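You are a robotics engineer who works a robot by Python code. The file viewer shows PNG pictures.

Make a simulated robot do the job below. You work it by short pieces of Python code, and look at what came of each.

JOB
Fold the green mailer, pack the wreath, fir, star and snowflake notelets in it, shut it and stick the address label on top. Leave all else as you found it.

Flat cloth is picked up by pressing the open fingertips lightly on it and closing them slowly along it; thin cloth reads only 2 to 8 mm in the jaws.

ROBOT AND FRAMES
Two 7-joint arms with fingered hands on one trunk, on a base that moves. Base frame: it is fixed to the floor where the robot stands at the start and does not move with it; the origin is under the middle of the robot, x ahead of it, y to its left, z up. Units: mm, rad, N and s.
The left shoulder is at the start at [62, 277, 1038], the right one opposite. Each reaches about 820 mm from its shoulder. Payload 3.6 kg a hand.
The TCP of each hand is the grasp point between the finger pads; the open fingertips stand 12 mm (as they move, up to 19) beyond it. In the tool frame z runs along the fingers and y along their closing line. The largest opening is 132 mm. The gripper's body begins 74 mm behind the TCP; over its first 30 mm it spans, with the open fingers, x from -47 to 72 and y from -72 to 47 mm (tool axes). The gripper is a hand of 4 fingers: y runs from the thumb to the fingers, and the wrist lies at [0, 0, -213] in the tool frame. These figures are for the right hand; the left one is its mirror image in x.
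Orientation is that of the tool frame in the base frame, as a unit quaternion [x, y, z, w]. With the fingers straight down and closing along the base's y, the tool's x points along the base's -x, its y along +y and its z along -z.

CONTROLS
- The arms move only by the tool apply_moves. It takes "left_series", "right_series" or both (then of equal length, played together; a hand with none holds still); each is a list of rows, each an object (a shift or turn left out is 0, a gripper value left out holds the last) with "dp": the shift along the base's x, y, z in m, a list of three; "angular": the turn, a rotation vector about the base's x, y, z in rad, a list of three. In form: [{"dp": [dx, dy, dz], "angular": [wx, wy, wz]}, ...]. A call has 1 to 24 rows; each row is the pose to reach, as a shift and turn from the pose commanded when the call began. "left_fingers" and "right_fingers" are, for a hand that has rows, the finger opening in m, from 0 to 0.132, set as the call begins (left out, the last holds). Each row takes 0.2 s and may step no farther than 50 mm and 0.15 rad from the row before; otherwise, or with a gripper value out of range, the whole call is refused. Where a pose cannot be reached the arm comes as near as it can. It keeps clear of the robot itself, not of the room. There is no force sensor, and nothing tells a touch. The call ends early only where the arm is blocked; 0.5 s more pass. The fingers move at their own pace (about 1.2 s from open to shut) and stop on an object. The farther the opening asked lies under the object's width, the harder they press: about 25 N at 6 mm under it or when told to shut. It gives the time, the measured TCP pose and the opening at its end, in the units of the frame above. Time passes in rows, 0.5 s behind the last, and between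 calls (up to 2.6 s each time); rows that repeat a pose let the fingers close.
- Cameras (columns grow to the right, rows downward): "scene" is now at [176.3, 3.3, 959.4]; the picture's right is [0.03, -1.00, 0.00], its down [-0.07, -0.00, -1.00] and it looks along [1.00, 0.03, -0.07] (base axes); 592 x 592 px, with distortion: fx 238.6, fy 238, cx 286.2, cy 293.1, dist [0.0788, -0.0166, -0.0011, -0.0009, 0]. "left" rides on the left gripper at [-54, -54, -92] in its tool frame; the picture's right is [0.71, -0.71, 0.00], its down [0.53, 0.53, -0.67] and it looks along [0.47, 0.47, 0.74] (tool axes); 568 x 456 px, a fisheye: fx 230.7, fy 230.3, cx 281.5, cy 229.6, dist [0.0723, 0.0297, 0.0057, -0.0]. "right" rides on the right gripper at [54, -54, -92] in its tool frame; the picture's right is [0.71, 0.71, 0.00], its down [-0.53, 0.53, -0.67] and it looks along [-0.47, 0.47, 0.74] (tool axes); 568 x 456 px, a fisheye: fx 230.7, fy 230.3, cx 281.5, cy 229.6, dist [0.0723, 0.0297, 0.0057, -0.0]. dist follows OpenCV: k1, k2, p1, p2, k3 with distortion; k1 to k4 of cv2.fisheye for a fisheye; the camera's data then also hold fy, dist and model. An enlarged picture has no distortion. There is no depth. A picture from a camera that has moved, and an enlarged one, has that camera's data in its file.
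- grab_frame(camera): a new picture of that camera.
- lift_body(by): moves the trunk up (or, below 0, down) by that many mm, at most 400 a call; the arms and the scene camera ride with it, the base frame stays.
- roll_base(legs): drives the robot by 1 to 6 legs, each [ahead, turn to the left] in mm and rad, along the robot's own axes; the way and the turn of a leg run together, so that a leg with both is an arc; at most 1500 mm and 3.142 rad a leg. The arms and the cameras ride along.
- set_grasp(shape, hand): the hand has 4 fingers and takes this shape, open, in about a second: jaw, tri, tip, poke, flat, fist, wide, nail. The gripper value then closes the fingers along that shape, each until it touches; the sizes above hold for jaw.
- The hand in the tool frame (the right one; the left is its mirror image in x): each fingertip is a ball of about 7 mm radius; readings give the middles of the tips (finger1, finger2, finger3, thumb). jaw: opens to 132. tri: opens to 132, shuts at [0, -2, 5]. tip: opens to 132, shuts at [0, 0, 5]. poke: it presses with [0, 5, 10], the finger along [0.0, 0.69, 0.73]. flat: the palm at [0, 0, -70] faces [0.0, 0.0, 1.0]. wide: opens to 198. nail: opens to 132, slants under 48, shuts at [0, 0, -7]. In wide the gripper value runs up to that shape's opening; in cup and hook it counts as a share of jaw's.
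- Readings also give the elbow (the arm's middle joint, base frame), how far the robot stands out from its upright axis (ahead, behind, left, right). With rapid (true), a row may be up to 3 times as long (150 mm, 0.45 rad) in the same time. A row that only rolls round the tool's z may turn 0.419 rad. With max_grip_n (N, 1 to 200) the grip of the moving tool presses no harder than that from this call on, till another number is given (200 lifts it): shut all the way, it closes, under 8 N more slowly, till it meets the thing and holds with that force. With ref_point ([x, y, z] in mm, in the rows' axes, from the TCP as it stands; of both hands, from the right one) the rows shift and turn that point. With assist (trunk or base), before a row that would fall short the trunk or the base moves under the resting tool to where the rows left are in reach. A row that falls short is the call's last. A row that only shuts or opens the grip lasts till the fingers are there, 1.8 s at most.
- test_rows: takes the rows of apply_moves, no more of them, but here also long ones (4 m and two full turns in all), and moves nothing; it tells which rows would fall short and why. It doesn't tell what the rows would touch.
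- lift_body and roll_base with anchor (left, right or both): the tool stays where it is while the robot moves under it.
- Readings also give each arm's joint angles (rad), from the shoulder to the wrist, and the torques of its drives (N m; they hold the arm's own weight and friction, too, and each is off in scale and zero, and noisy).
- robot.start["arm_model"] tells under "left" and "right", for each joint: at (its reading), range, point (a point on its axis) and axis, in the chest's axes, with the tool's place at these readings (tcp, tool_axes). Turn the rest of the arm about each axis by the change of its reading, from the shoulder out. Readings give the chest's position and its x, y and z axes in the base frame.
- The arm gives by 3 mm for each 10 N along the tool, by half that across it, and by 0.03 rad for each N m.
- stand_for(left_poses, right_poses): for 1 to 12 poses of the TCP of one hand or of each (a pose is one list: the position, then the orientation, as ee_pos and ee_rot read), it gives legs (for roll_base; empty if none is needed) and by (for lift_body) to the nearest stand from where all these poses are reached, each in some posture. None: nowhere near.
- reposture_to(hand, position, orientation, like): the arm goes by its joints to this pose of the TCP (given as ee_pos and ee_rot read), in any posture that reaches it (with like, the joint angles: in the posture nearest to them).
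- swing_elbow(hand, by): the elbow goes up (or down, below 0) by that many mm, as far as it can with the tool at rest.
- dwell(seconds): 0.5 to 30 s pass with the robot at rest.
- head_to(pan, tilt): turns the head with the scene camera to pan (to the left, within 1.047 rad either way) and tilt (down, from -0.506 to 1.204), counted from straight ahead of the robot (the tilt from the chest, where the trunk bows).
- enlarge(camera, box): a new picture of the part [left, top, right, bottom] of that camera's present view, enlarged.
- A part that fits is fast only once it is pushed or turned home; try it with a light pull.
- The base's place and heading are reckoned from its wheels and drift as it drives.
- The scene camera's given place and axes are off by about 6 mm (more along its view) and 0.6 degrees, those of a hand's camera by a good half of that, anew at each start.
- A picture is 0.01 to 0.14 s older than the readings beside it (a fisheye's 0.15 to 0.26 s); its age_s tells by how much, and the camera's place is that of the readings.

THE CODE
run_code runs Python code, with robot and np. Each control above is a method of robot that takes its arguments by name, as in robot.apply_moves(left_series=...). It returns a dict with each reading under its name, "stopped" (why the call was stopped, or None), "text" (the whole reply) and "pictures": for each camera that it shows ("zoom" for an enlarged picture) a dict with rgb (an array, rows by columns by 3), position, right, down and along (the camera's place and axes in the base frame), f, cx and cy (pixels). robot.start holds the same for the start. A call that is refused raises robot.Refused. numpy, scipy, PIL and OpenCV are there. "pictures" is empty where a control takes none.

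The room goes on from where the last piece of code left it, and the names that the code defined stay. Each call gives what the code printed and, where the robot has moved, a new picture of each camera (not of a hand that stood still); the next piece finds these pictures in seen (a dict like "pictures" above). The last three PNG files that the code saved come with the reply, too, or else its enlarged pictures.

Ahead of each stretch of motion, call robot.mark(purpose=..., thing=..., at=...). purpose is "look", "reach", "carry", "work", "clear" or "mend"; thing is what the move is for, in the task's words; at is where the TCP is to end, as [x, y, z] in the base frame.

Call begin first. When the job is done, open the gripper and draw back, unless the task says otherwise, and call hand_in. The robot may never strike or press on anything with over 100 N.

Request:
begin()

```text
The code runs in /workdir/runs/start0.
time: 0.0
left_ee_pos: [355.4, 273.7, 1024.8]
left_ee_rot: [0.0, 1.0, 0.0, -0.001]
left_width: 132.2
left_shape: jaw
left_fingertips: [[-73.2, 0.2, 5.2], [-0.4, 72.3, 5.1], [73.1, 0.5, 4.7], [-0.2, -73.4, 4.8]]
left_joint angles: [1.51, 1.279, -0.651, 2.075, -1.093, 2.011, -0.284]
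left_joint torques: [10.87, 3.43, 2.67, -2.27, -0.08, -0.12, 0.0]
left_elbow: [259.5, 510.9, 1103.4]
right_ee_pos: [289.3, -22.8, 1086.3]
right_ee_rot: [-0.001, 1.0, 0.0, 0.0]
right_width: 131.9
right_shape: jaw
right_fingertips: [[72.7, 0.6, 4.6], [0.1, 72.3, 4.7], [-71.6, 0.1, 5.1], [0.0, -72.8, 5.9]]
right_joint angles: [1.972, 0.494, -0.754, 1.78, 2.068, -2.011, 0.346]
right_joint torques: [14.12, 4.48, 6.3, -2.48, 0.07, 0.06, -0.11]
right_elbow: [350.8, -272.2, 1164.3]
trunk travel left (down, up): [-300.0, 376.0]
robot x, y, heading: [-1.3, -0.3, -0.001]
stands out: [437.0, 250.0, 583.0, 349.0]
chest position: [20.1, -0.6, 1023.0]
chest axes: [[0.9954, 0.0, -0.0963], [0.0, 1.0, 0.0], [0.0963, 0.0, 0.9954]]
head pan, tilt: [0.033, 0.072]
at 0 s; pictures: scene, right, left
```

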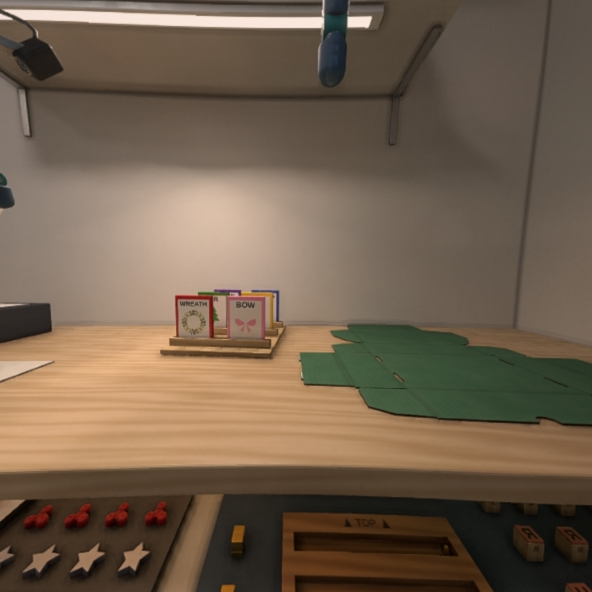

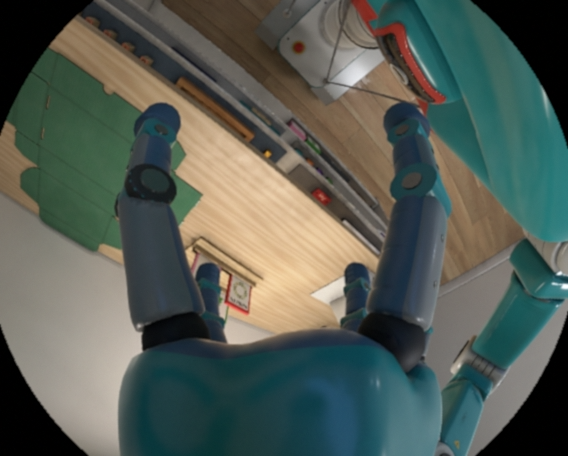

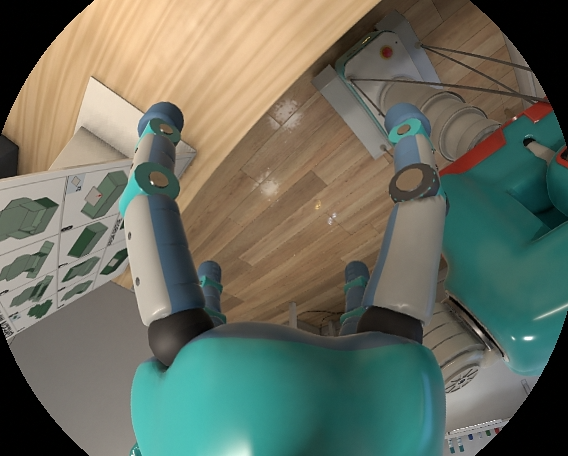

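```python
import json
for k,v in robot.start.items():
    if k=='pictures':
        for c,p in v.items():
            print(c,{a:(b if a!='rgb' else b.shape) for a,b in p.items()})
    else: print(k, v)
print([m for m in dir(robot) if not m.startswith('_')])
```

```text
stopped None
text time: 0.0
left_ee_pos: [355.4, 273.7, 1024.8]
left_ee_rot: [0.0, 1.0, 0.0, -0.001]
left_width: 132.2
left_shape: jaw
left_fingertips: [[-73.2, 0.2, 5.2], [-0.4, 72.3, 5.1], [73.1, 0.5, 4.7], [-0.2, -73.4, 4.8]]
left_joint angles: [1.51, 1.279, -0.651, 2.075, -1.093, 2.011, -0.284]
left_joint torques: [10.87, 3.43, 2.67, -2.27, -0.08, -0.12, 0.0]
left_elbow: [259.5, 510.9, 1103.4]
right_ee_pos: [289.3, -22.8, 1086.3]
right_ee_rot: [-0.001, 1.0, 0.0, 0.0]
right_width: 131.9
right_shape: jaw
right_fingertips: [[72.7, 0.6, 4.6], [0.1, 72.3, 4.7], [-71.6, 0.1, 5.1], [0.0, -72.8, 5.9]]
right_joint angles: [1.972, 0.494, -0.754, 1.78, 2.068, -2.011, 0.346]
right_joint torques: [14.12, 4.48, 6.3, -2.48, 0.07, 0.06, -0.11]
right_elbow: [350.8, -272.2, 1164.3]
trunk travel left (down, up): [-300.0, 376.0]
robot x, y, heading: [-1.3, -0.3, -0.001]
stands out: [437.0, 250.0, 583.0, 349.0]
chest position: [20.1, -0.6, 1023.0]
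chest axes: [[0.9954, 0.0, -0.0963], [0.0, 1.0, 0.0], [0.0963, 0.0, 0.9954]]
head pan, tilt: [0.033, 0.072]
time 0.0
left_ee_pos [355.4, 273.7, 1024.8]
left_ee_rot [0.0, 1.0, 0.0, -0.001]
left_width 132.2
left_shape jaw
left_fingertips [[-73.2, 0.2, 5.2], [-0.4, 72.3, 5.1], [73.1, 0.5, 4.7], [-0.2, -73.4, 4.8]]
left_joint angles [1.51, 1.279, -0.651, 2.075, -1.093, 2.011, -0.284]
left_joint torques [10.87, 3.43, 2.67, -2.27, -0.08, -0.12, 0.0]
left_elbow [259.5, 510.9, 1103.4]
right_ee_pos [289.3, -22.8, 1086.3]
right_ee_rot [-0.001, 1.0, 0.0, 0.0]
right_width 131.9
right_shape jaw
right_fingertips [[72.7, 0.6, 4.6], [0.1, 72.3, 4.7], [-71.6, 0.1, 5.1], [0.0, -72.8, 5.9]]
right_joint angles [1.972, 0.494, -0.754, 1.78, 2.068, -2.011, 0.346]
right_joint torques [14.12, 4.48, 6.3, -2.48, 0.07, 0.06, -0.11]
right_elbow [350.8, -272.2, 1164.3]
trunk travel left (down, up) [-300.0, 376.0]
robot x, y, heading [-1.3, -0.3, -0.001]
stands out [437.0, 250.0, 583.0, 349.0]
chest position [20.1, -0.6, 1023.0]
chest axes [[0.9954, 0.0, -0.0963], [0.0, 1.0, 0.0], [0.0963, 0.0, 0.9954]]
head pan, tilt [0.033, 0.072]
scene {'position': array([176.3,   3.3, 959.4]), 'right': array([ 0.0334, -0.9994,  0.    ]), 'down': array([-0.0725, -0.0024, -0.9974]), 'along': array([ 0.9968,  0.0333, -0.0725]), 'f': 238.6, 'cx': 286.2, 'cy': 293.1, 'fy': 238.0, 'dist': array([ 0.0788, -0.0166, -0.0011, -0.0009,  0.    ]), 'model': 'radial', 'age_s': 0.047, 'rgb': (592, 592, 3)}
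right {'position': array([ 235.5,  -77.2, 1178.1]), 'right': array([-0.7069,  0.7073,  0.0008]), 'down': array([0.5266, 0.5254, 0.6683]), 'along': array([ 0.4723,  0.4728, -0.7439]), 'f': 230.7, 'cx': 281.5, 'cy': 229.6, 'fy': 230.3, 'dist': array([ 0.0723,  0.0297,  0.0057, -0.    ]), 'model': 'fisheye', 'age_s': 0.232, 'rgb': (456, 568, 3)}
left {'position': array([ 410. ,  220.7, 1115.4]), 'right': array([-7.064e-01, -7.078e-01,  1.000e-04]), 'down': array([-0.5269,  0.5259,  0.6677]), 'along': array([-0.4727,  0.4716, -0.7444]), 'f': 230.7, 'cx': 281.5, 'cy': 229.6, 'fy': 230.3, 'dist': array([ 0.0723,  0.0297,  0.0057, -0.    ]), 'model': 'fisheye', 'age_s': 0.238, 'rgb': (456, 568, 3)}
arm_model {'left': {'at': [1.51006, 1.2795, -0.65048, 2.07537, -1.09188, 2.01079, -0.28484], 'range': [[-1.15192, 2.96706], [-0.40143, 2.56563], [-2.56563, 2.56563], [0.03491, 2.51327], [-2.86234, 2.86234], [-2.00713, 2.00713], [-3.00197, 3.00197]], 'point': [[18.9, 214.5, 1.4], [39.0, 277.0, 19.5], [91.0, 352.2, 39.5], [228.5, 511.6, 104.5], [270.0, 444.3, 160.2], [311.6, 274.3, 248.0], [316.9, 274.3, 193.3]], 'axis': [[0.0003, -0.9553, -0.2956], [0.0599, -0.295, 0.9536], [-0.5562, -0.8032, -0.2135], [0.6233, -0.2332, -0.7464], [-0.2122, 0.8682, -0.4485], [0.9552, 0.2812, 0.0924], [-0.0962, 0.0, 0.9954]], 'slides': [False, False, False, False, False, False, False], 'tcp': [332.1, 274.3, 36.1], 'tool_axes': [[-0.9954, -0.0002, -0.0962], [-0.0002, 1.0, 0.0], [0.0962, 0.0, -0.9954]]}, 'right': {'at': [1.97135, 0.49375, -0.75311, 1.77936, 2.06787, -2.01079, 0.34592], 'range': [[-1.15192, 2.96706], [-0.40143, 2.56563], [-2.56563, 2.56563], [0.03491, 2.51327], [-2.86234, 2.86234], [-2.00713, 2.00713], [-3.00197, 3.00197]], 'point': [[18.9, -214.6, 1.4], [37.4, -274.4, 28.1], [122.0, -281.0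, 67.7], [314.5, -271.6, 174.5], [307.2, -190.0, 225.9], [239.3, -23.4, 303.1], [244.6, -23.4, 248.4]], 'axis': [[-0.0003, -0.9554, 0.2955], [0.3907, -0.2721, -0.8794], [0.9032, -0.0709, 0.4233], [-0.3967, -0.5141, 0.7605], [-0.3472, 0.851, 0.3941], [0.9361, 0.3398, 0.0909], [0.0967, -0.0001, -0.9953]], 'slides': [False, False, False, False, False, False, False], 'tcp': [259.8, -23.4, 91.2], 'tool_axes': [[-0.9953, -0.0007, -0.0967], [-0.0007, 1.0, -0.0001], [0.0967, -0.0001, -0.9953]]}}
['Refused', 'start']
at 0 s; pictures: none, as the robot has not moved
```

```python
import cv2, pickle, os
from PIL import Image
from scipy.spatial.transform import Rotation as Rot
np.set_printoptions(precision=1,suppress=True,linewidth=160)
PICS={}
def keep(name,p):
    PICS[name]=p
    return p
def save(p,name,scale=1):
    im=Image.fromarray(p['rgb'].astype(np.uint8))
    if scale!=1: im=im.resize((int(im.width*scale),int(im.height*scale)),Image.LANCZOS)
    im.save(name+'.png')
for c in robot.start['pictures']: keep('start_'+c,robot.start['pictures'][c])
robot.mark(purpose="look",thing="instruction sheet and address label",at=[355,274,1025])
r=robot.head_to(pan=0.85,tilt=0.2)
print(r['text'])
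```

```text
time: 1.5
left_ee_pos: [355.4, 273.6, 1024.3]
left_ee_rot: [0.0, 1.0, 0.0, -0.001]
left_width: 132.2
left_shape: jaw
left_fingertips: [[-73.2, 0.2, 5.2], [-0.4, 72.3, 5.1], [73.1, 0.5, 4.7], [-0.2, -73.4, 4.8]]
left_joint angles: [1.51, 1.279, -0.651, 2.075, -1.093, 2.011, -0.284]
left_joint torques: [10.79, 3.33, 2.71, -2.35, -0.06, -0.12, 0.01]
left_elbow: [259.5, 510.9, 1103.4]
right_ee_pos: [289.7, -23.4, 1086.6]
right_ee_rot: [-0.001, 1.0, 0.0, -0.001]
right_width: 131.9
right_shape: jaw
right_fingertips: [[72.7, 0.6, 4.6], [0.1, 72.3, 4.7], [-71.6, 0.1, 5.1], [0.0, -72.8, 5.9]]
right_joint angles: [1.97, 0.494, -0.754, 1.78, 2.068, -2.009, 0.346]
right_joint torques: [14.0, 5.08, 6.35, -2.63, 0.07, 0.11, -0.12]
right_elbow: [350.8, -272.2, 1164.3]
trunk travel left (down, up): [-300.0, 376.0]
robot x, y, heading: [-1.3, -0.3, -0.001]
stands out: [437.0, 250.0, 583.0, 349.0]
chest position: [20.1, -0.6, 1023.0]
chest axes: [[0.9954, 0.0, -0.0963], [0.0, 1.0, 0.0], [0.0963, 0.0, 0.9954]]
head pan, tilt: [0.848, 0.201]
at 2 s; pictures: scene
```

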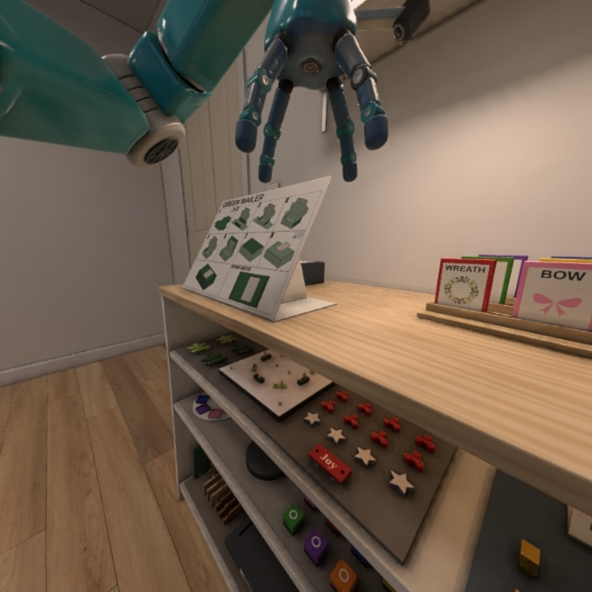

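```python
keep('s1',seen['scene'])
r=robot.enlarge(camera='scene',box=[175,165,345,335]); p=r['pictures']['zoom']; print(p['rgb'].shape); keep('z_instr',p); save(p,'z1',1.5)
r=robot.enlarge(camera='left',box=[0,150,170,340]); p=r['pictures']['zoom']; keep('z_instr_l',p); save(p,'z2',1.5)
print({a:b for a,b in p.items() if a!='rgb'})
```

```text
(592, 592, 3)
{'position': array([ 410.1,  220.6, 1114.9]), 'right': array([-0.7, -0.7,  0. ]), 'down': array([-0.5,  0.5,  0.7]), 'along': array([-0.5,  0.5, -0.7]), 'f': 211.1, 'cx': 452.5, 'cy': 115.2, 'age_s': 0.242}
at 2 s; pictures: z1.png, z2.png
```

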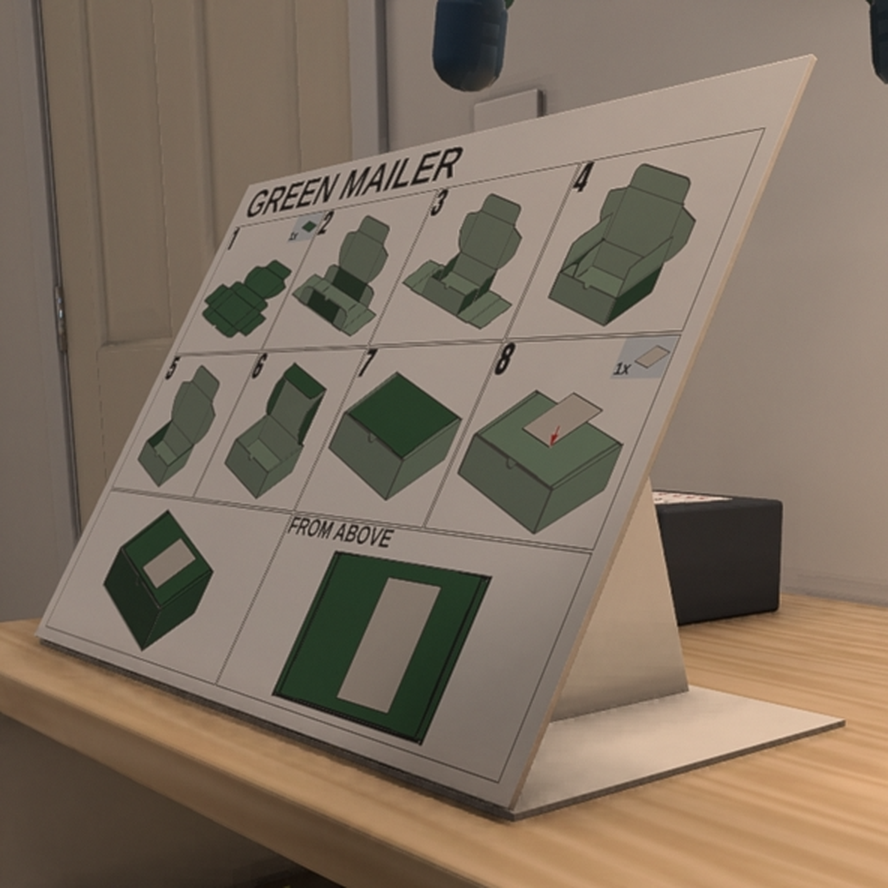

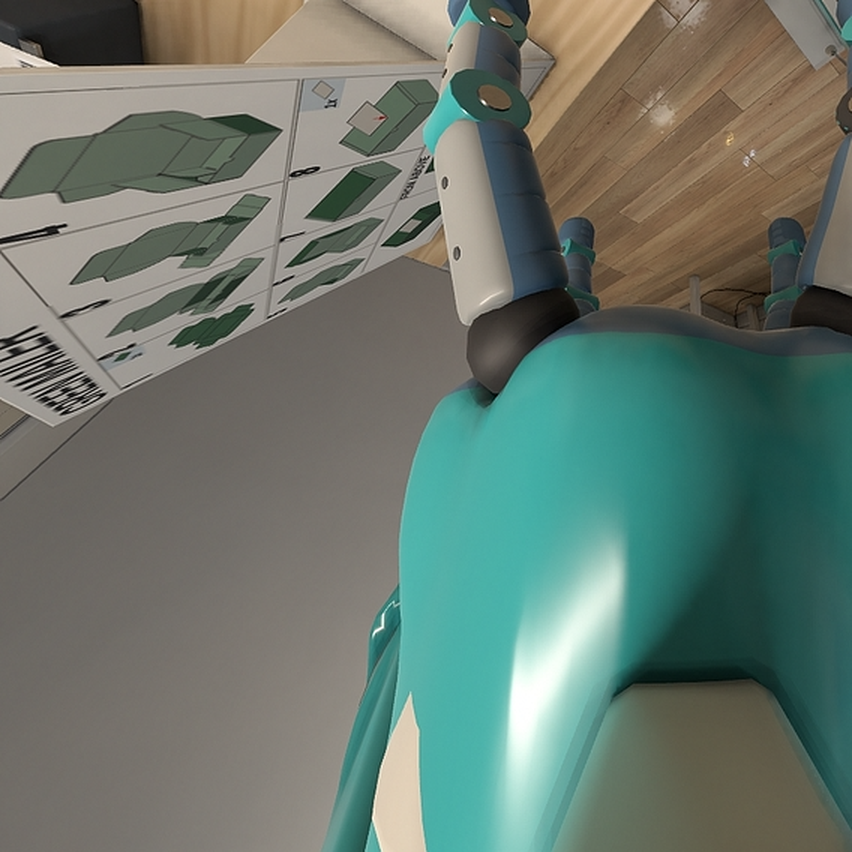

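```python
def zoom(cam,box,name,scale=1.0):
    r=robot.enlarge(camera=cam,box=[int(b) for b in box]); p=r['pictures']['zoom']; keep(name,p); save(p,name,scale); return p
zoom('scene',[210,190,285,265],'za',1.6)
zoom('scene',[250,185,325,260],'zb',1.6)
zoom('scene',[190,225,285,320],'zc',1.6)
```

```text
at 2 s; pictures: za.png, zb.png, zc.png
```

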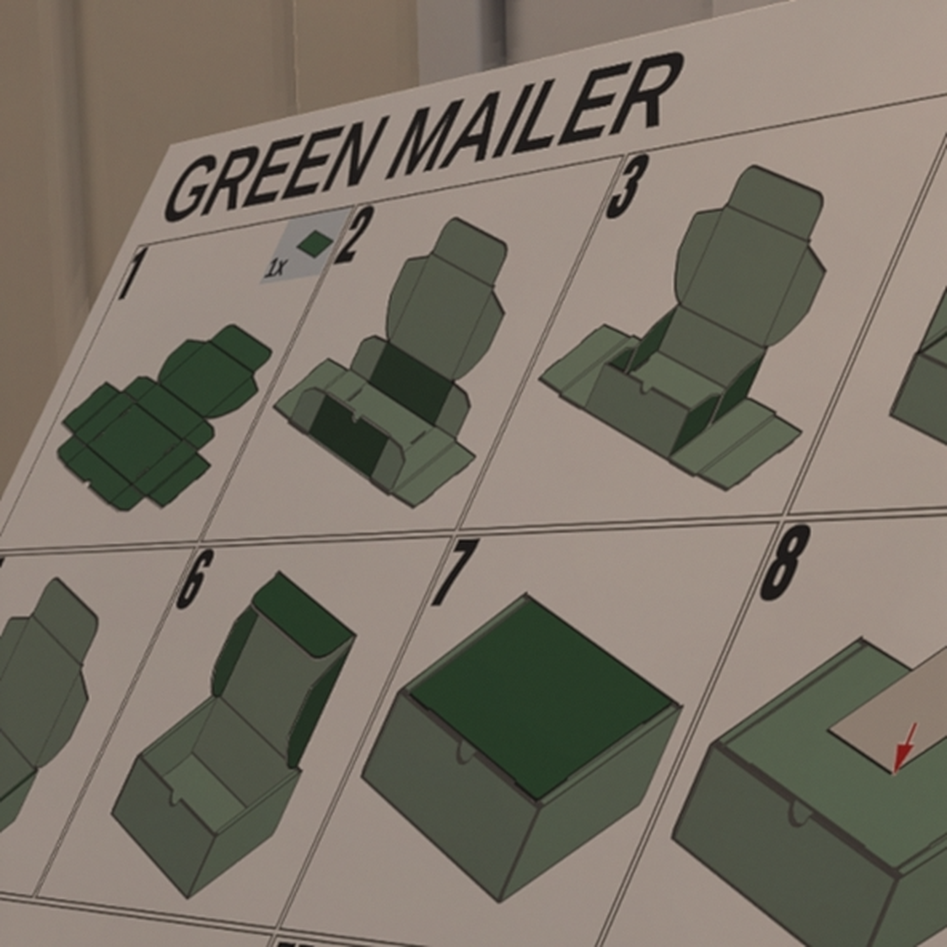

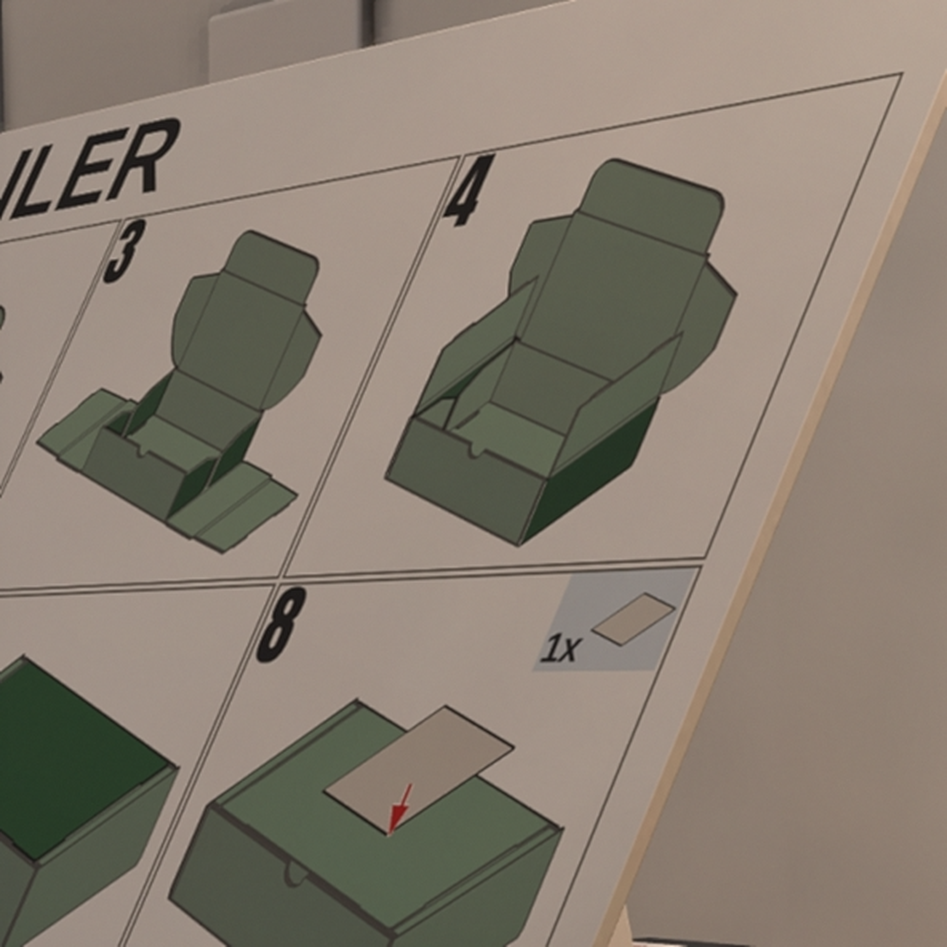

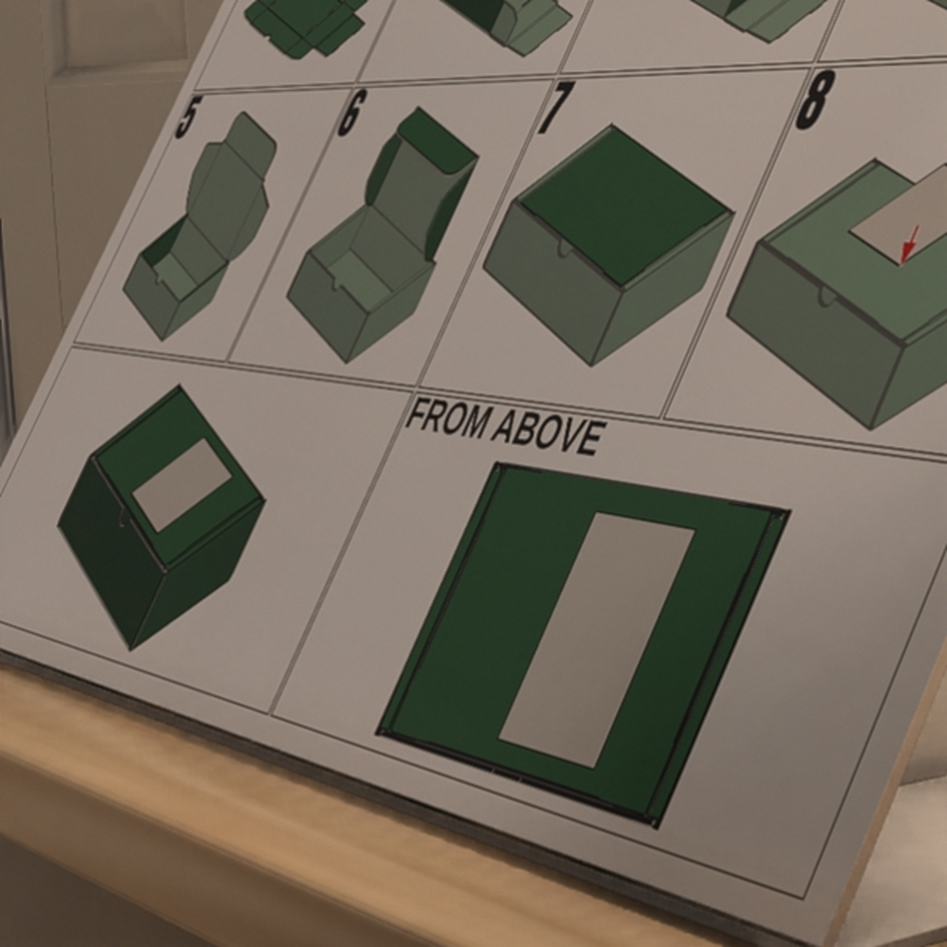

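```python
def Rcam(p):
    R=np.array([p['right'],p['down'],p['along']],float).T
    U,S,Vt=np.linalg.svd(R); return U@Vt
def Kmat(p): return np.array([[p['f'],0,p['cx']],[0,p.get('fy',p['f']),p['cy']],[0,0,1.]])
def ray(p,u,v):
    K=Kmat(p); pt=np.array([[[u,v]]],float)
    m=p.get('model')
    if m=='fisheye':
        x=(u-K[0,2])/K[0,0]; y=(v-K[1,2])/K[1,1]; rd=np.hypot(x,y); k=p['dist']; th=rd
        for i in range(30):
            f=th*(1+k[0]*th**2+k[1]*th**4+k[2]*th**6+k[3]*th**8)-rd
            df=1+3*k[0]*th**2+5*k[1]*th**4+7*k[2]*th**6+9*k[3]*th**8
            th-=f/df
        d=np.array([np.sin(th)*x/max(rd,1e-9),np.sin(th)*y/max(rd,1e-9),np.cos(th)])
    elif m=='radial':
        n=cv2.undistortPointsIter(pt,K,np.array(p['dist'],float),None,None,(3,100,1e-10))[0,0]; d=np.array([n[0],n[1],1])
    else:
        d=np.array([(u-K[0,2])/K[0,0],(v-K[1,2])/K[1,1],1])
    d=Rcam(p)@d; return np.array(p['position'],float),d/np.linalg.norm(d)
def proj(p,X):
    X=np.atleast_2d(np.array(X,float)); c=(X-np.array(p['position']))@Rcam(p); K=Kmat(p); m=p.get('model')
    if m=='fisheye':
        r=np.hypot(c[:,0],c[:,1]); th=np.arctan2(r,c[:,2]); k=p['dist']
        rd=th*(1+k[0]*th**2+k[1]*th**4+k[2]*th**6+k[3]*th**8); x=c[:,0]/np.maximum(r,1e-9)*rd; y=c[:,1]/np.maximum(r,1e-9)*rd
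    else:
        x=c[:,0]/c[:,2]; y=c[:,1]/c[:,2]
        if m=='radial':
            k1,k2,p1,p2,k3=p['dist']; r2=x*x+y*y; s=1+k1*r2+k2*r2**2+k3*r2**3
            x,y=x*s+2*p1*x*y+p2*(r2+2*x*x), y*s+p1*(r2+2*y*y)+2*p2*x*y
    return np.c_[K[0,0]*x+K[0,2],K[1,1]*y+K[1,2]]
def onz(p,u,v,z):
    o,d=ray(p,u,v); return o+d*(z-o[2])/d[2]
def onplane(p,u,v,P,n):
    o,d=ray(p,u,v); n=np.array(n,float); return o+d*((np.array(P)-o)@n)/(d@n)
def tri(*obs):
    A=np.zeros((3,3));b=np.zeros(3);rs=[]
    for p,u,v in obs:
        o,d=ray(p,u,v); M=np.eye(3)-np.outer(d,d); A+=M; b+=M@o; rs.append((o,M))
    X=np.linalg.solve(A,b); return X,[round(float(np.linalg.norm(M@(X-o))),1) for o,M in rs]
S0=PICS['start_scene'];R0=PICS['start_right'];L0=PICS['start_left'];S1=PICS['s1']
print('stand corner',tri((S0,54,362),(S1,337,304),(L0,91,77)))
print('stand front corner',tri((S1,274,321),(L0,197,152)))
print('mailer left tab near',tri((S0,302,384),(R0,186,153)))
print('mailer left tab far',tri((S0,300,353),(R0,203,193)))
print('rack',tri((S0,161,351),(S1,418,313),(R0,263,281)))
save(S0,'a',2); save(R0,'b',2)
```

```text
stand corner (array([585.5, 402.1, 811.6]), [8.5, 3.8, 4.9])
stand front corner (array([405.5, 398.6, 807.8]), [3.7, 3.7])
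mailer left tab near (array([445.1, -47. , 835.1]), [41.0, 41.0])
mailer left tab far (array([476.6, -15. , 857.8]), [11.0, 11.0])
rack (array([627.9, 249.3, 816.2]), [8.4, 6.0, 3.2])
at 2 s; pictures: a.png, b.png
```

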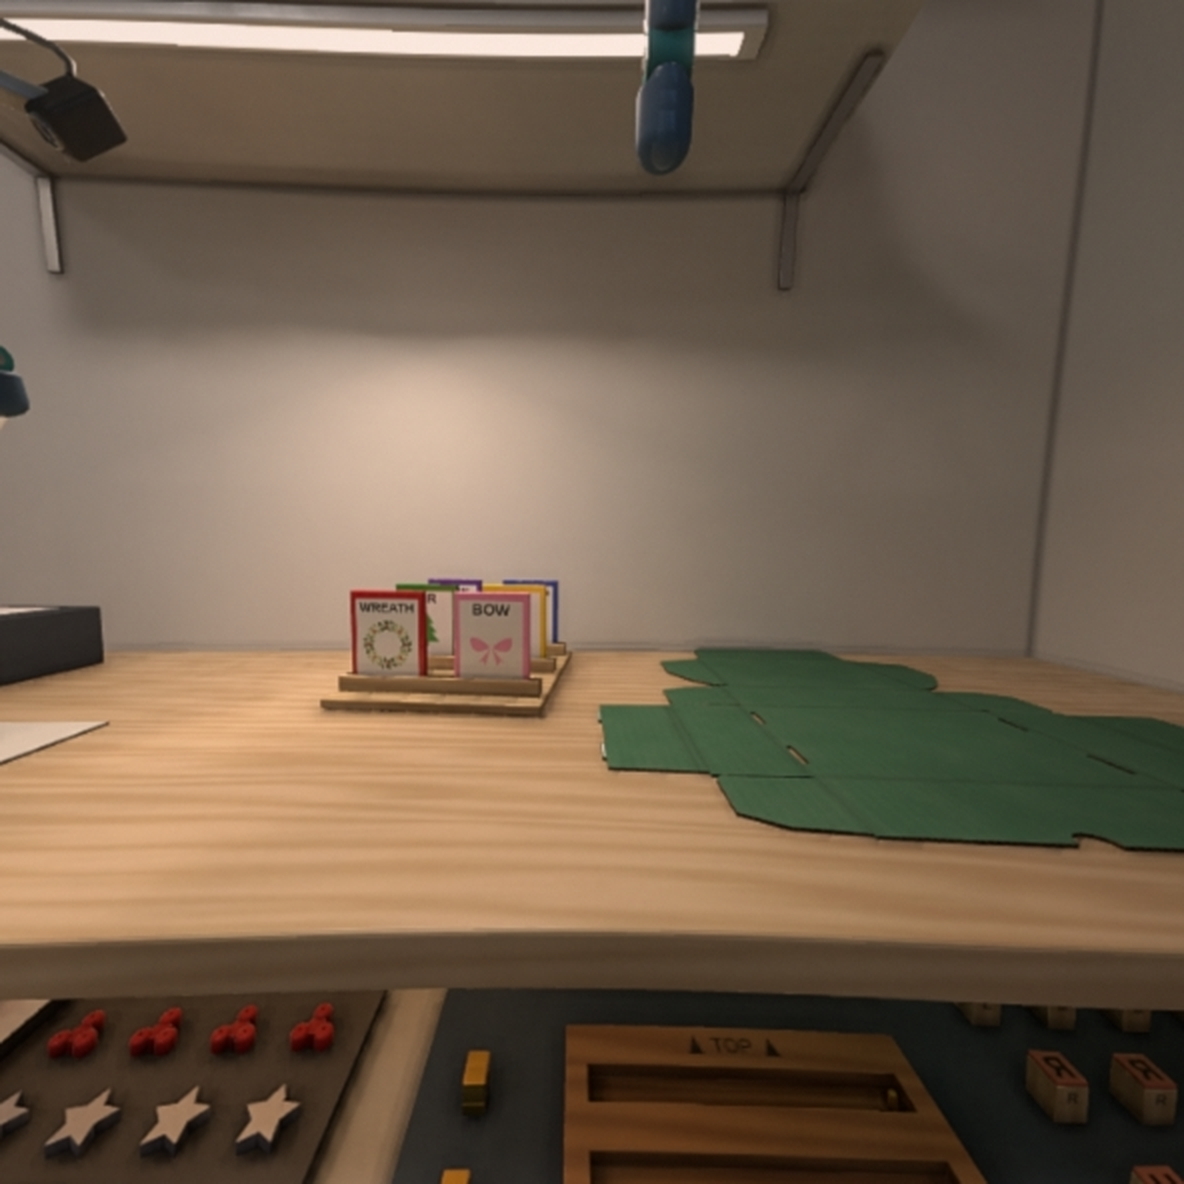

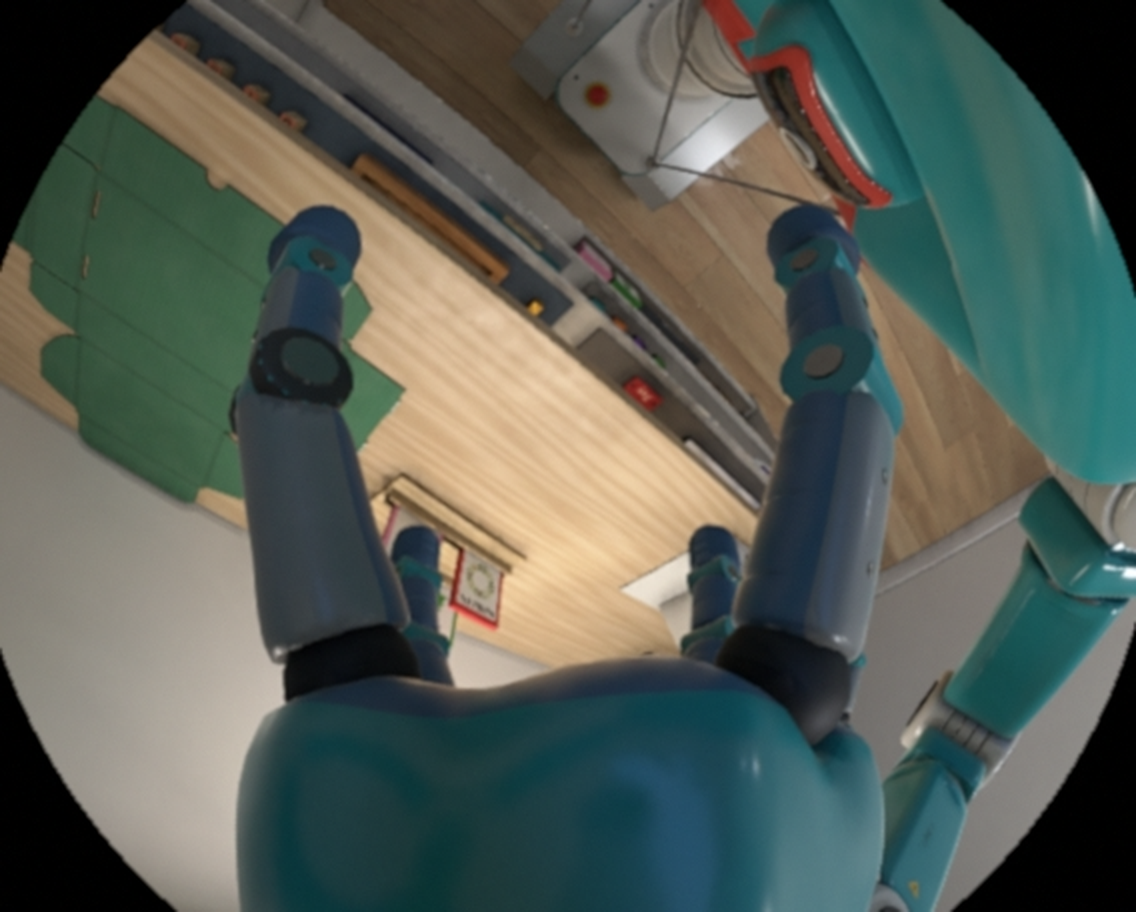

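```python
for n,(u,v) in dict(front=(300,467),frontL=(0,472),frontR=(590,476),back=(300,325),corner=(515,328),backL=(60,325),tabL1=(302,384),tabL2=(300,353),lidfar1=(349,325),lidfar2=(412,326),notch=(538,421)).items():
    print(n,onz(S0,u,v,810))
for n,(u,v) in dict(shelfback=(300,97),br_r=(396,96),br_l=(22,89),br_bot=(393,144)).items():
    print(n,onplane(S0,u,v,[900,0,0],[1,0,0]))
```

```text
front [358.2  -1.5 810. ]
frontL [354.1 224.9 810. ]
frontR [ 364.8 -215.3  810. ]
back [893.4 -14.7 810. ]
corner [ 892.  -614.5  810. ]
backL [891.3 698.1 810. ]
tabL1 [499.1  -7.7 810. ]
tabL2 [630.6  -8.2 810. ]
lidfar1 [ 900.3 -162.9  810. ]
lidfar2 [ 897.6 -344.3  810. ]
notch [ 434.3 -244.9  810. ]
shelfback [ 900.   -10.9 1448.6]
br_r [ 900.  -269.  1440.7]
br_l [ 900.   748.8 1464.4]
br_bot [ 900.  -268.6 1321.9]
at 2 s; pictures: none, as the robot has not moved
```

```python
robot.mark(purpose="look",thing="shelf over the table and the green mailer",at=[289,-23,1086])
r=robot.head_to(pan=-0.55,tilt=-0.3)
```

```text
at 3 s; pictures: scene
```

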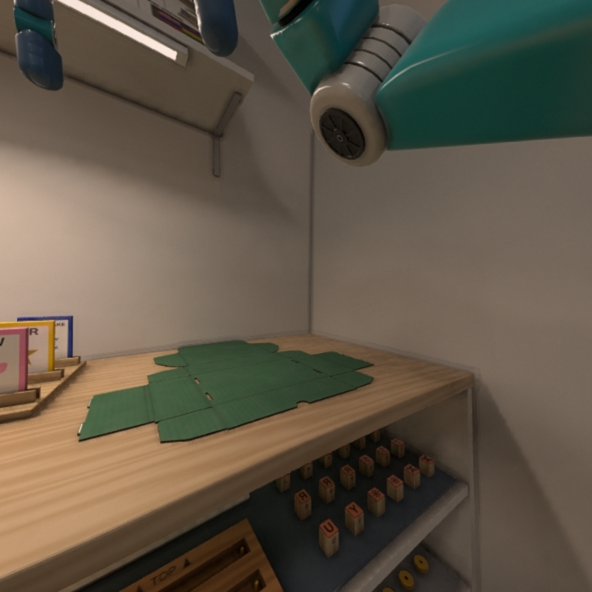

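```python
S2=keep('s2',seen['scene'])
print(onz(S2,253,82,1450), onz(S2,220,134,1450), onz(S2,150,33,1450))
print(onz(S2,473,373,810), onz(S2,311,334,810))
for n,(u,v) in dict(a=(80,439),b=(93,396),c=(161,441),d=(374,379),e=(374,364),f=(243,341),g=(181,348)).items(): print(n,onz(S2,u,v,812))
zoom('scene',[60,280,390,460],'zd',1.8)
```

```text
[ 688.5 -283.9 1450. ] [ 904.2 -269.5 1450. ] [ 699.1  -83.3 1450. ]
[ 385.5 -616.3  810. ] [ 894. -610.  810.]
a [502.3  -4.1 812. ]
b [631.6   0.6 812. ]
c [449.6 -73.9 812. ]
d [ 450.8 -412.6  812. ]
e [ 511.2 -488.8  812. ]
f [ 894.3 -335.2  812. ]
g [ 897.8 -154.2  812. ]
at 3 s; pictures: zd.png
```

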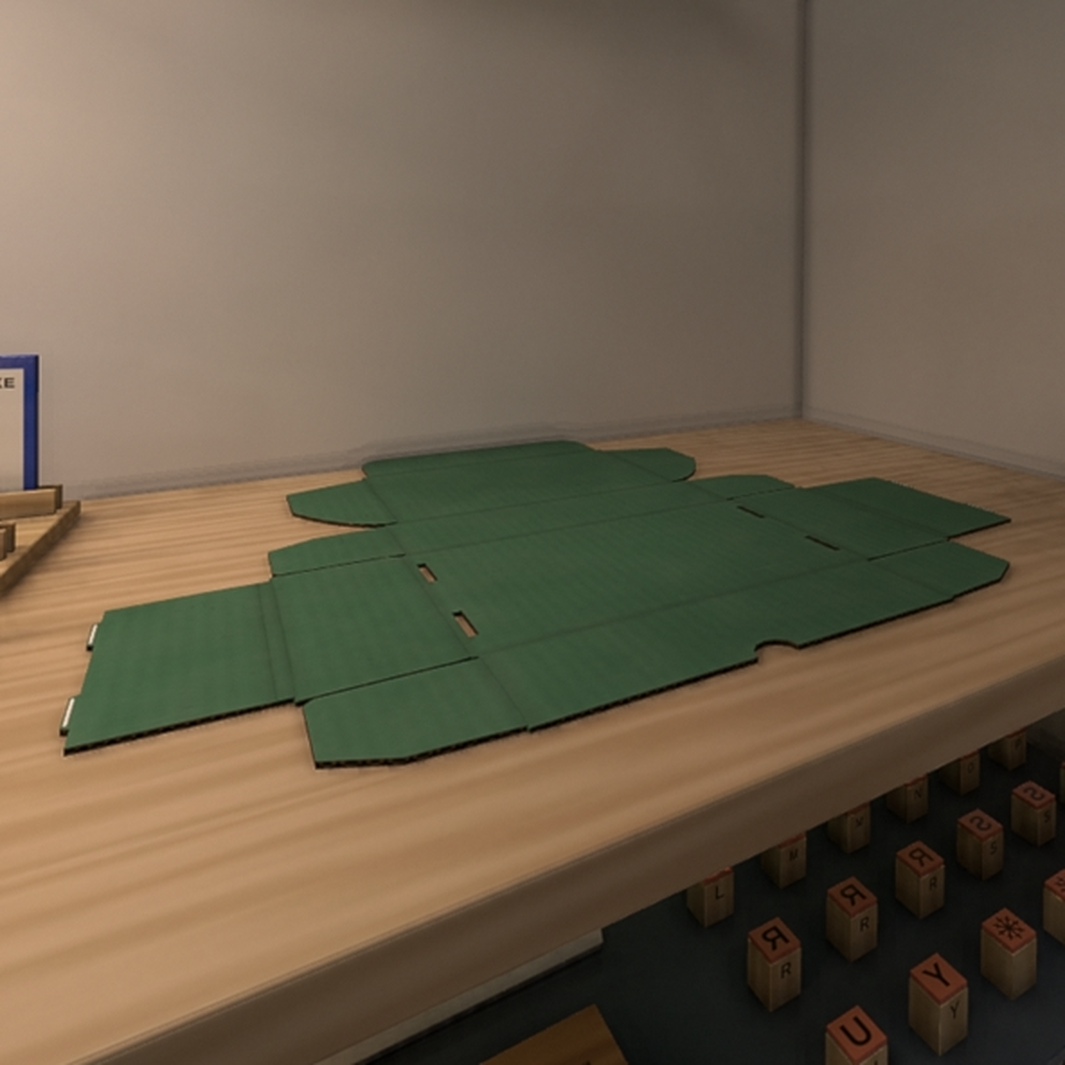

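```python
robot.mark(purpose="look",thing="green mailer, notelets and address label",at=[289,-23,1366])
r=robot.lift_body(by=280)
r=robot.head_to(pan=-0.45,tilt=0.7)
print(r['text'])
```

```text
time: 8.9
left_ee_pos: [356.4, 274.2, 1303.1]
left_ee_rot: [0.0, 1.0, 0.0, -0.001]
left_width: 132.2
left_shape: jaw
left_fingertips: [[-73.2, 0.2, 5.2], [-0.4, 72.3, 5.1], [73.1, 0.5, 4.7], [-0.2, -73.4, 4.8]]
left_joint angles: [1.44, 1.225, -0.703, 2.005, -1.145, 2.009, -0.342]
left_joint torques: [11.64, 3.3, 2.8, -2.11, -0.07, -0.12, 0.02]
left_elbow: [244.4, 507.1, 1385.3]
right_ee_pos: [289.4, -23.2, 1366.2]
right_ee_rot: [-0.001, 1.0, 0.0, -0.001]
right_width: 131.9
right_shape: jaw
right_fingertips: [[72.7, 0.6, 4.6], [0.1, 72.3, 4.7], [-71.6, 0.1, 5.1], [0.0, -72.8, 5.9]]
right_joint angles: [1.874, 0.482, -0.777, 1.728, 2.033, -2.011, 0.264]
right_joint torques: [14.13, 5.46, 6.28, -2.26, 0.07, 0.11, -0.1]
right_elbow: [329.8, -276.2, 1446.0]
trunk travel left (down, up): [-580.0, 96.0]
robot x, y, heading: [-1.3, -0.3, -0.001]
stands out: [437.0, 250.0, 578.0, 352.0]
chest position: [2.5, 0.4, 1302.6]
chest axes: [[1.0, 0.0, -0.0031], [0.0, 1.0, 0.0], [0.0031, 0.0, 1.0]]
head pan, tilt: [-0.45, 0.698]
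at 9 s; pictures: scene, right, left
```

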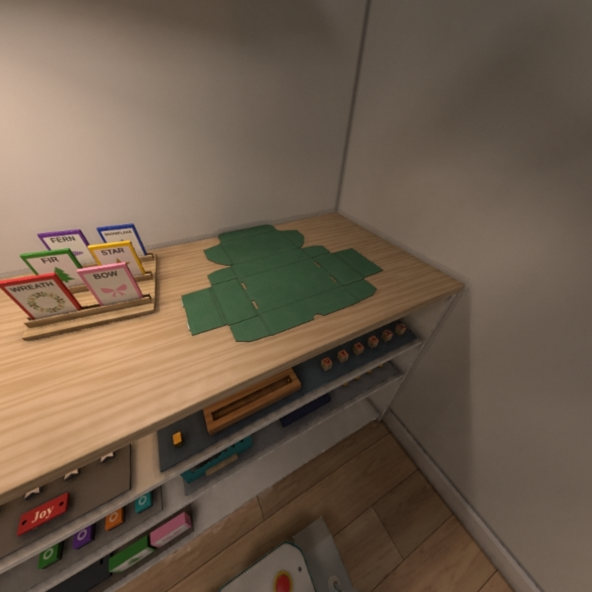

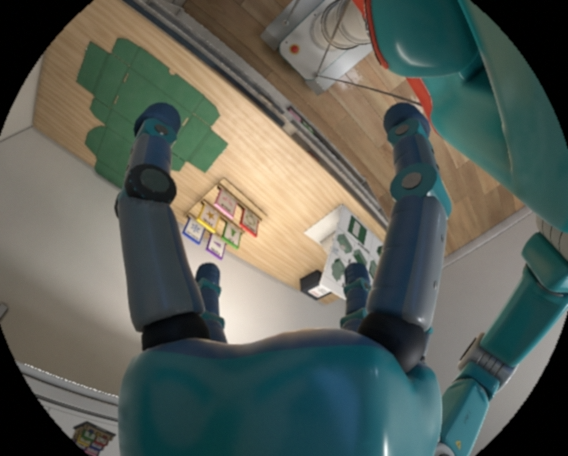

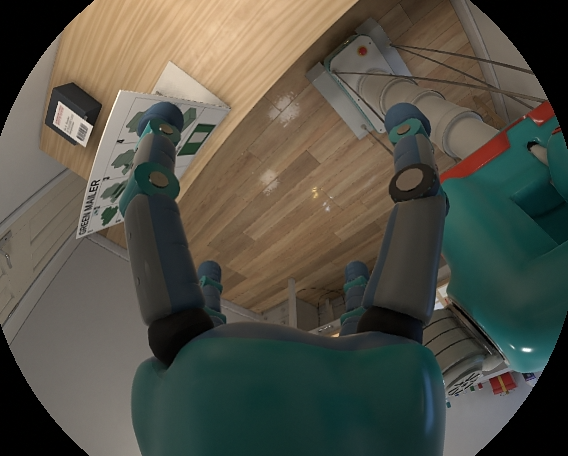

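```python
S3=keep('s3',seen['scene']);R3=keep('r3',seen['right']);L3=keep('l3',seen['left'])
zoom('scene',[170,180,390,400],'m3',2)
zoom('scene',[0,195,170,365],'rack3',1.6)
zoom('left',[30,70,120,160],'lab3',1.6)
```

```text
at 9 s; pictures: m3.png, rack3.png, lab3.png
```

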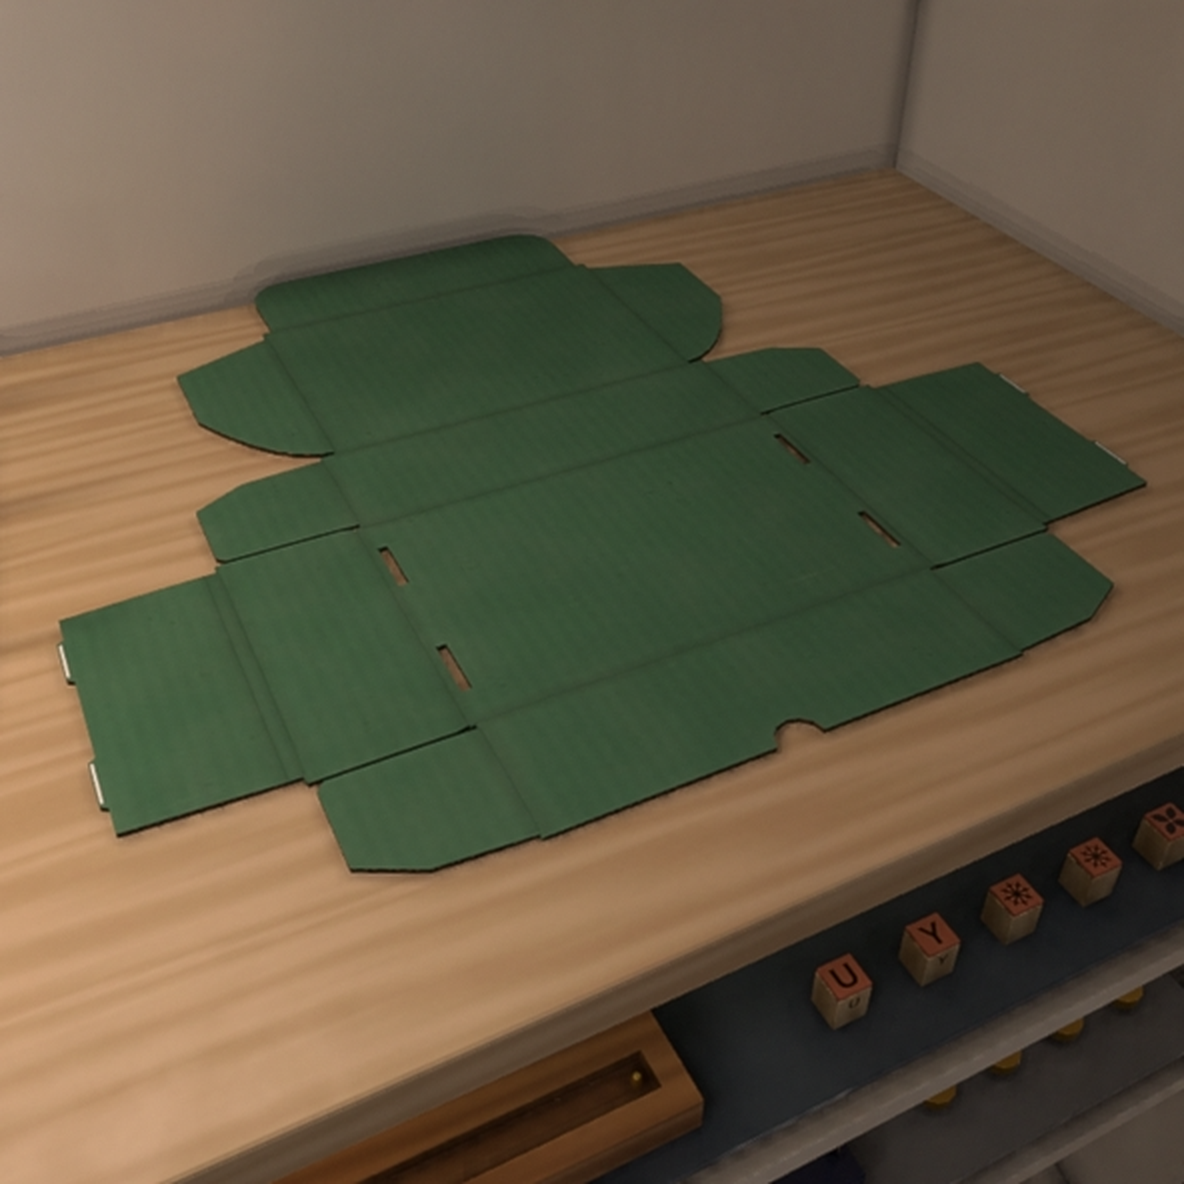

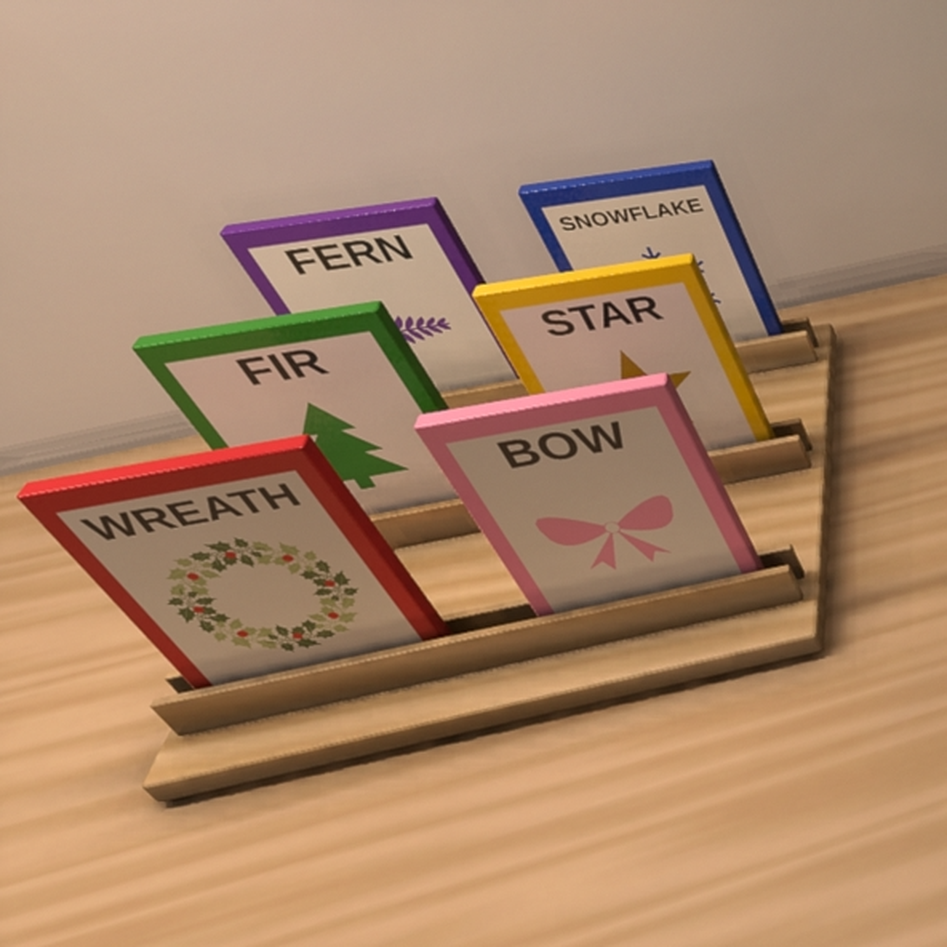

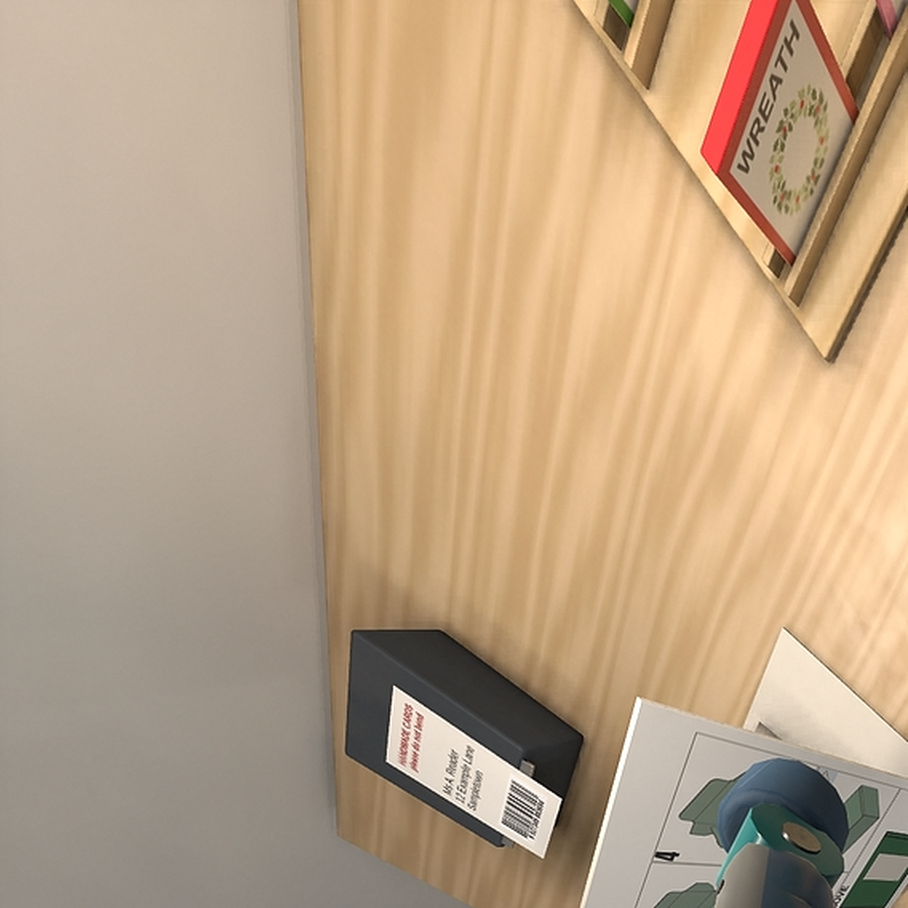

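```python
def zp(name,u,v,scale): return (PICS[name],(u+0.5)/scale-0.5,(v+0.5)/scale-0.5)
pairs=dict(tabcornerNL=((64,750),(117,832)),tabcornerFL=((106,611),(60,620)),frontL=((529,727),(542,836)),rightN=((1011,519),(1145,483)),rightF=((873,477),(978,363)),
 slit=((475,657),(474,727)),dustL=((286,496),(178,378)),slotLN=((466,624),(455,667)),slotLF=((428,573),(393,566)),slotRN=((822,543),(880,529)),slotRF=((751,511),(792,448)))
for n,(a,b) in pairs.items(): print(n,tri(zp('zd',*a,1.8),zp('m3',*b,2)))
zoom('right',[60,20,240,200],'mr3',2)
```

```text
tabcornerNL (array([535.1,  -2.3, 797.2]), [4.0, 4.0])
tabcornerFL (array([670.5,  -0.1, 800.9]), [3.9, 3.9])
frontL (array([ 466.6, -151.5,  793.5]), [2.1, 2.1])
rightN (array([ 545. , -529.6,  797. ]), [0.1, 0.1])
rightF (array([ 682.4, -524.7,  799.6]), [1.8, 1.8])
slit (array([ 530.5, -147.5,  796.6]), [2.5, 2.5])
dustL (array([862.9, -90.6, 803. ]), [4.1, 4.1])
slotLN (array([ 568.9, -153. ,  796.5]), [2.7, 2.7])
slotLF (array([ 647.2, -150.5,  798.3]), [2.6, 2.6])
slotRN (array([ 572. , -380.2,  797.4]), [1.5, 1.5])
slotRF (array([ 651.3, -377.3,  799.6]), [1.5, 1.5])
at 9 s; pictures: mr3.png
```

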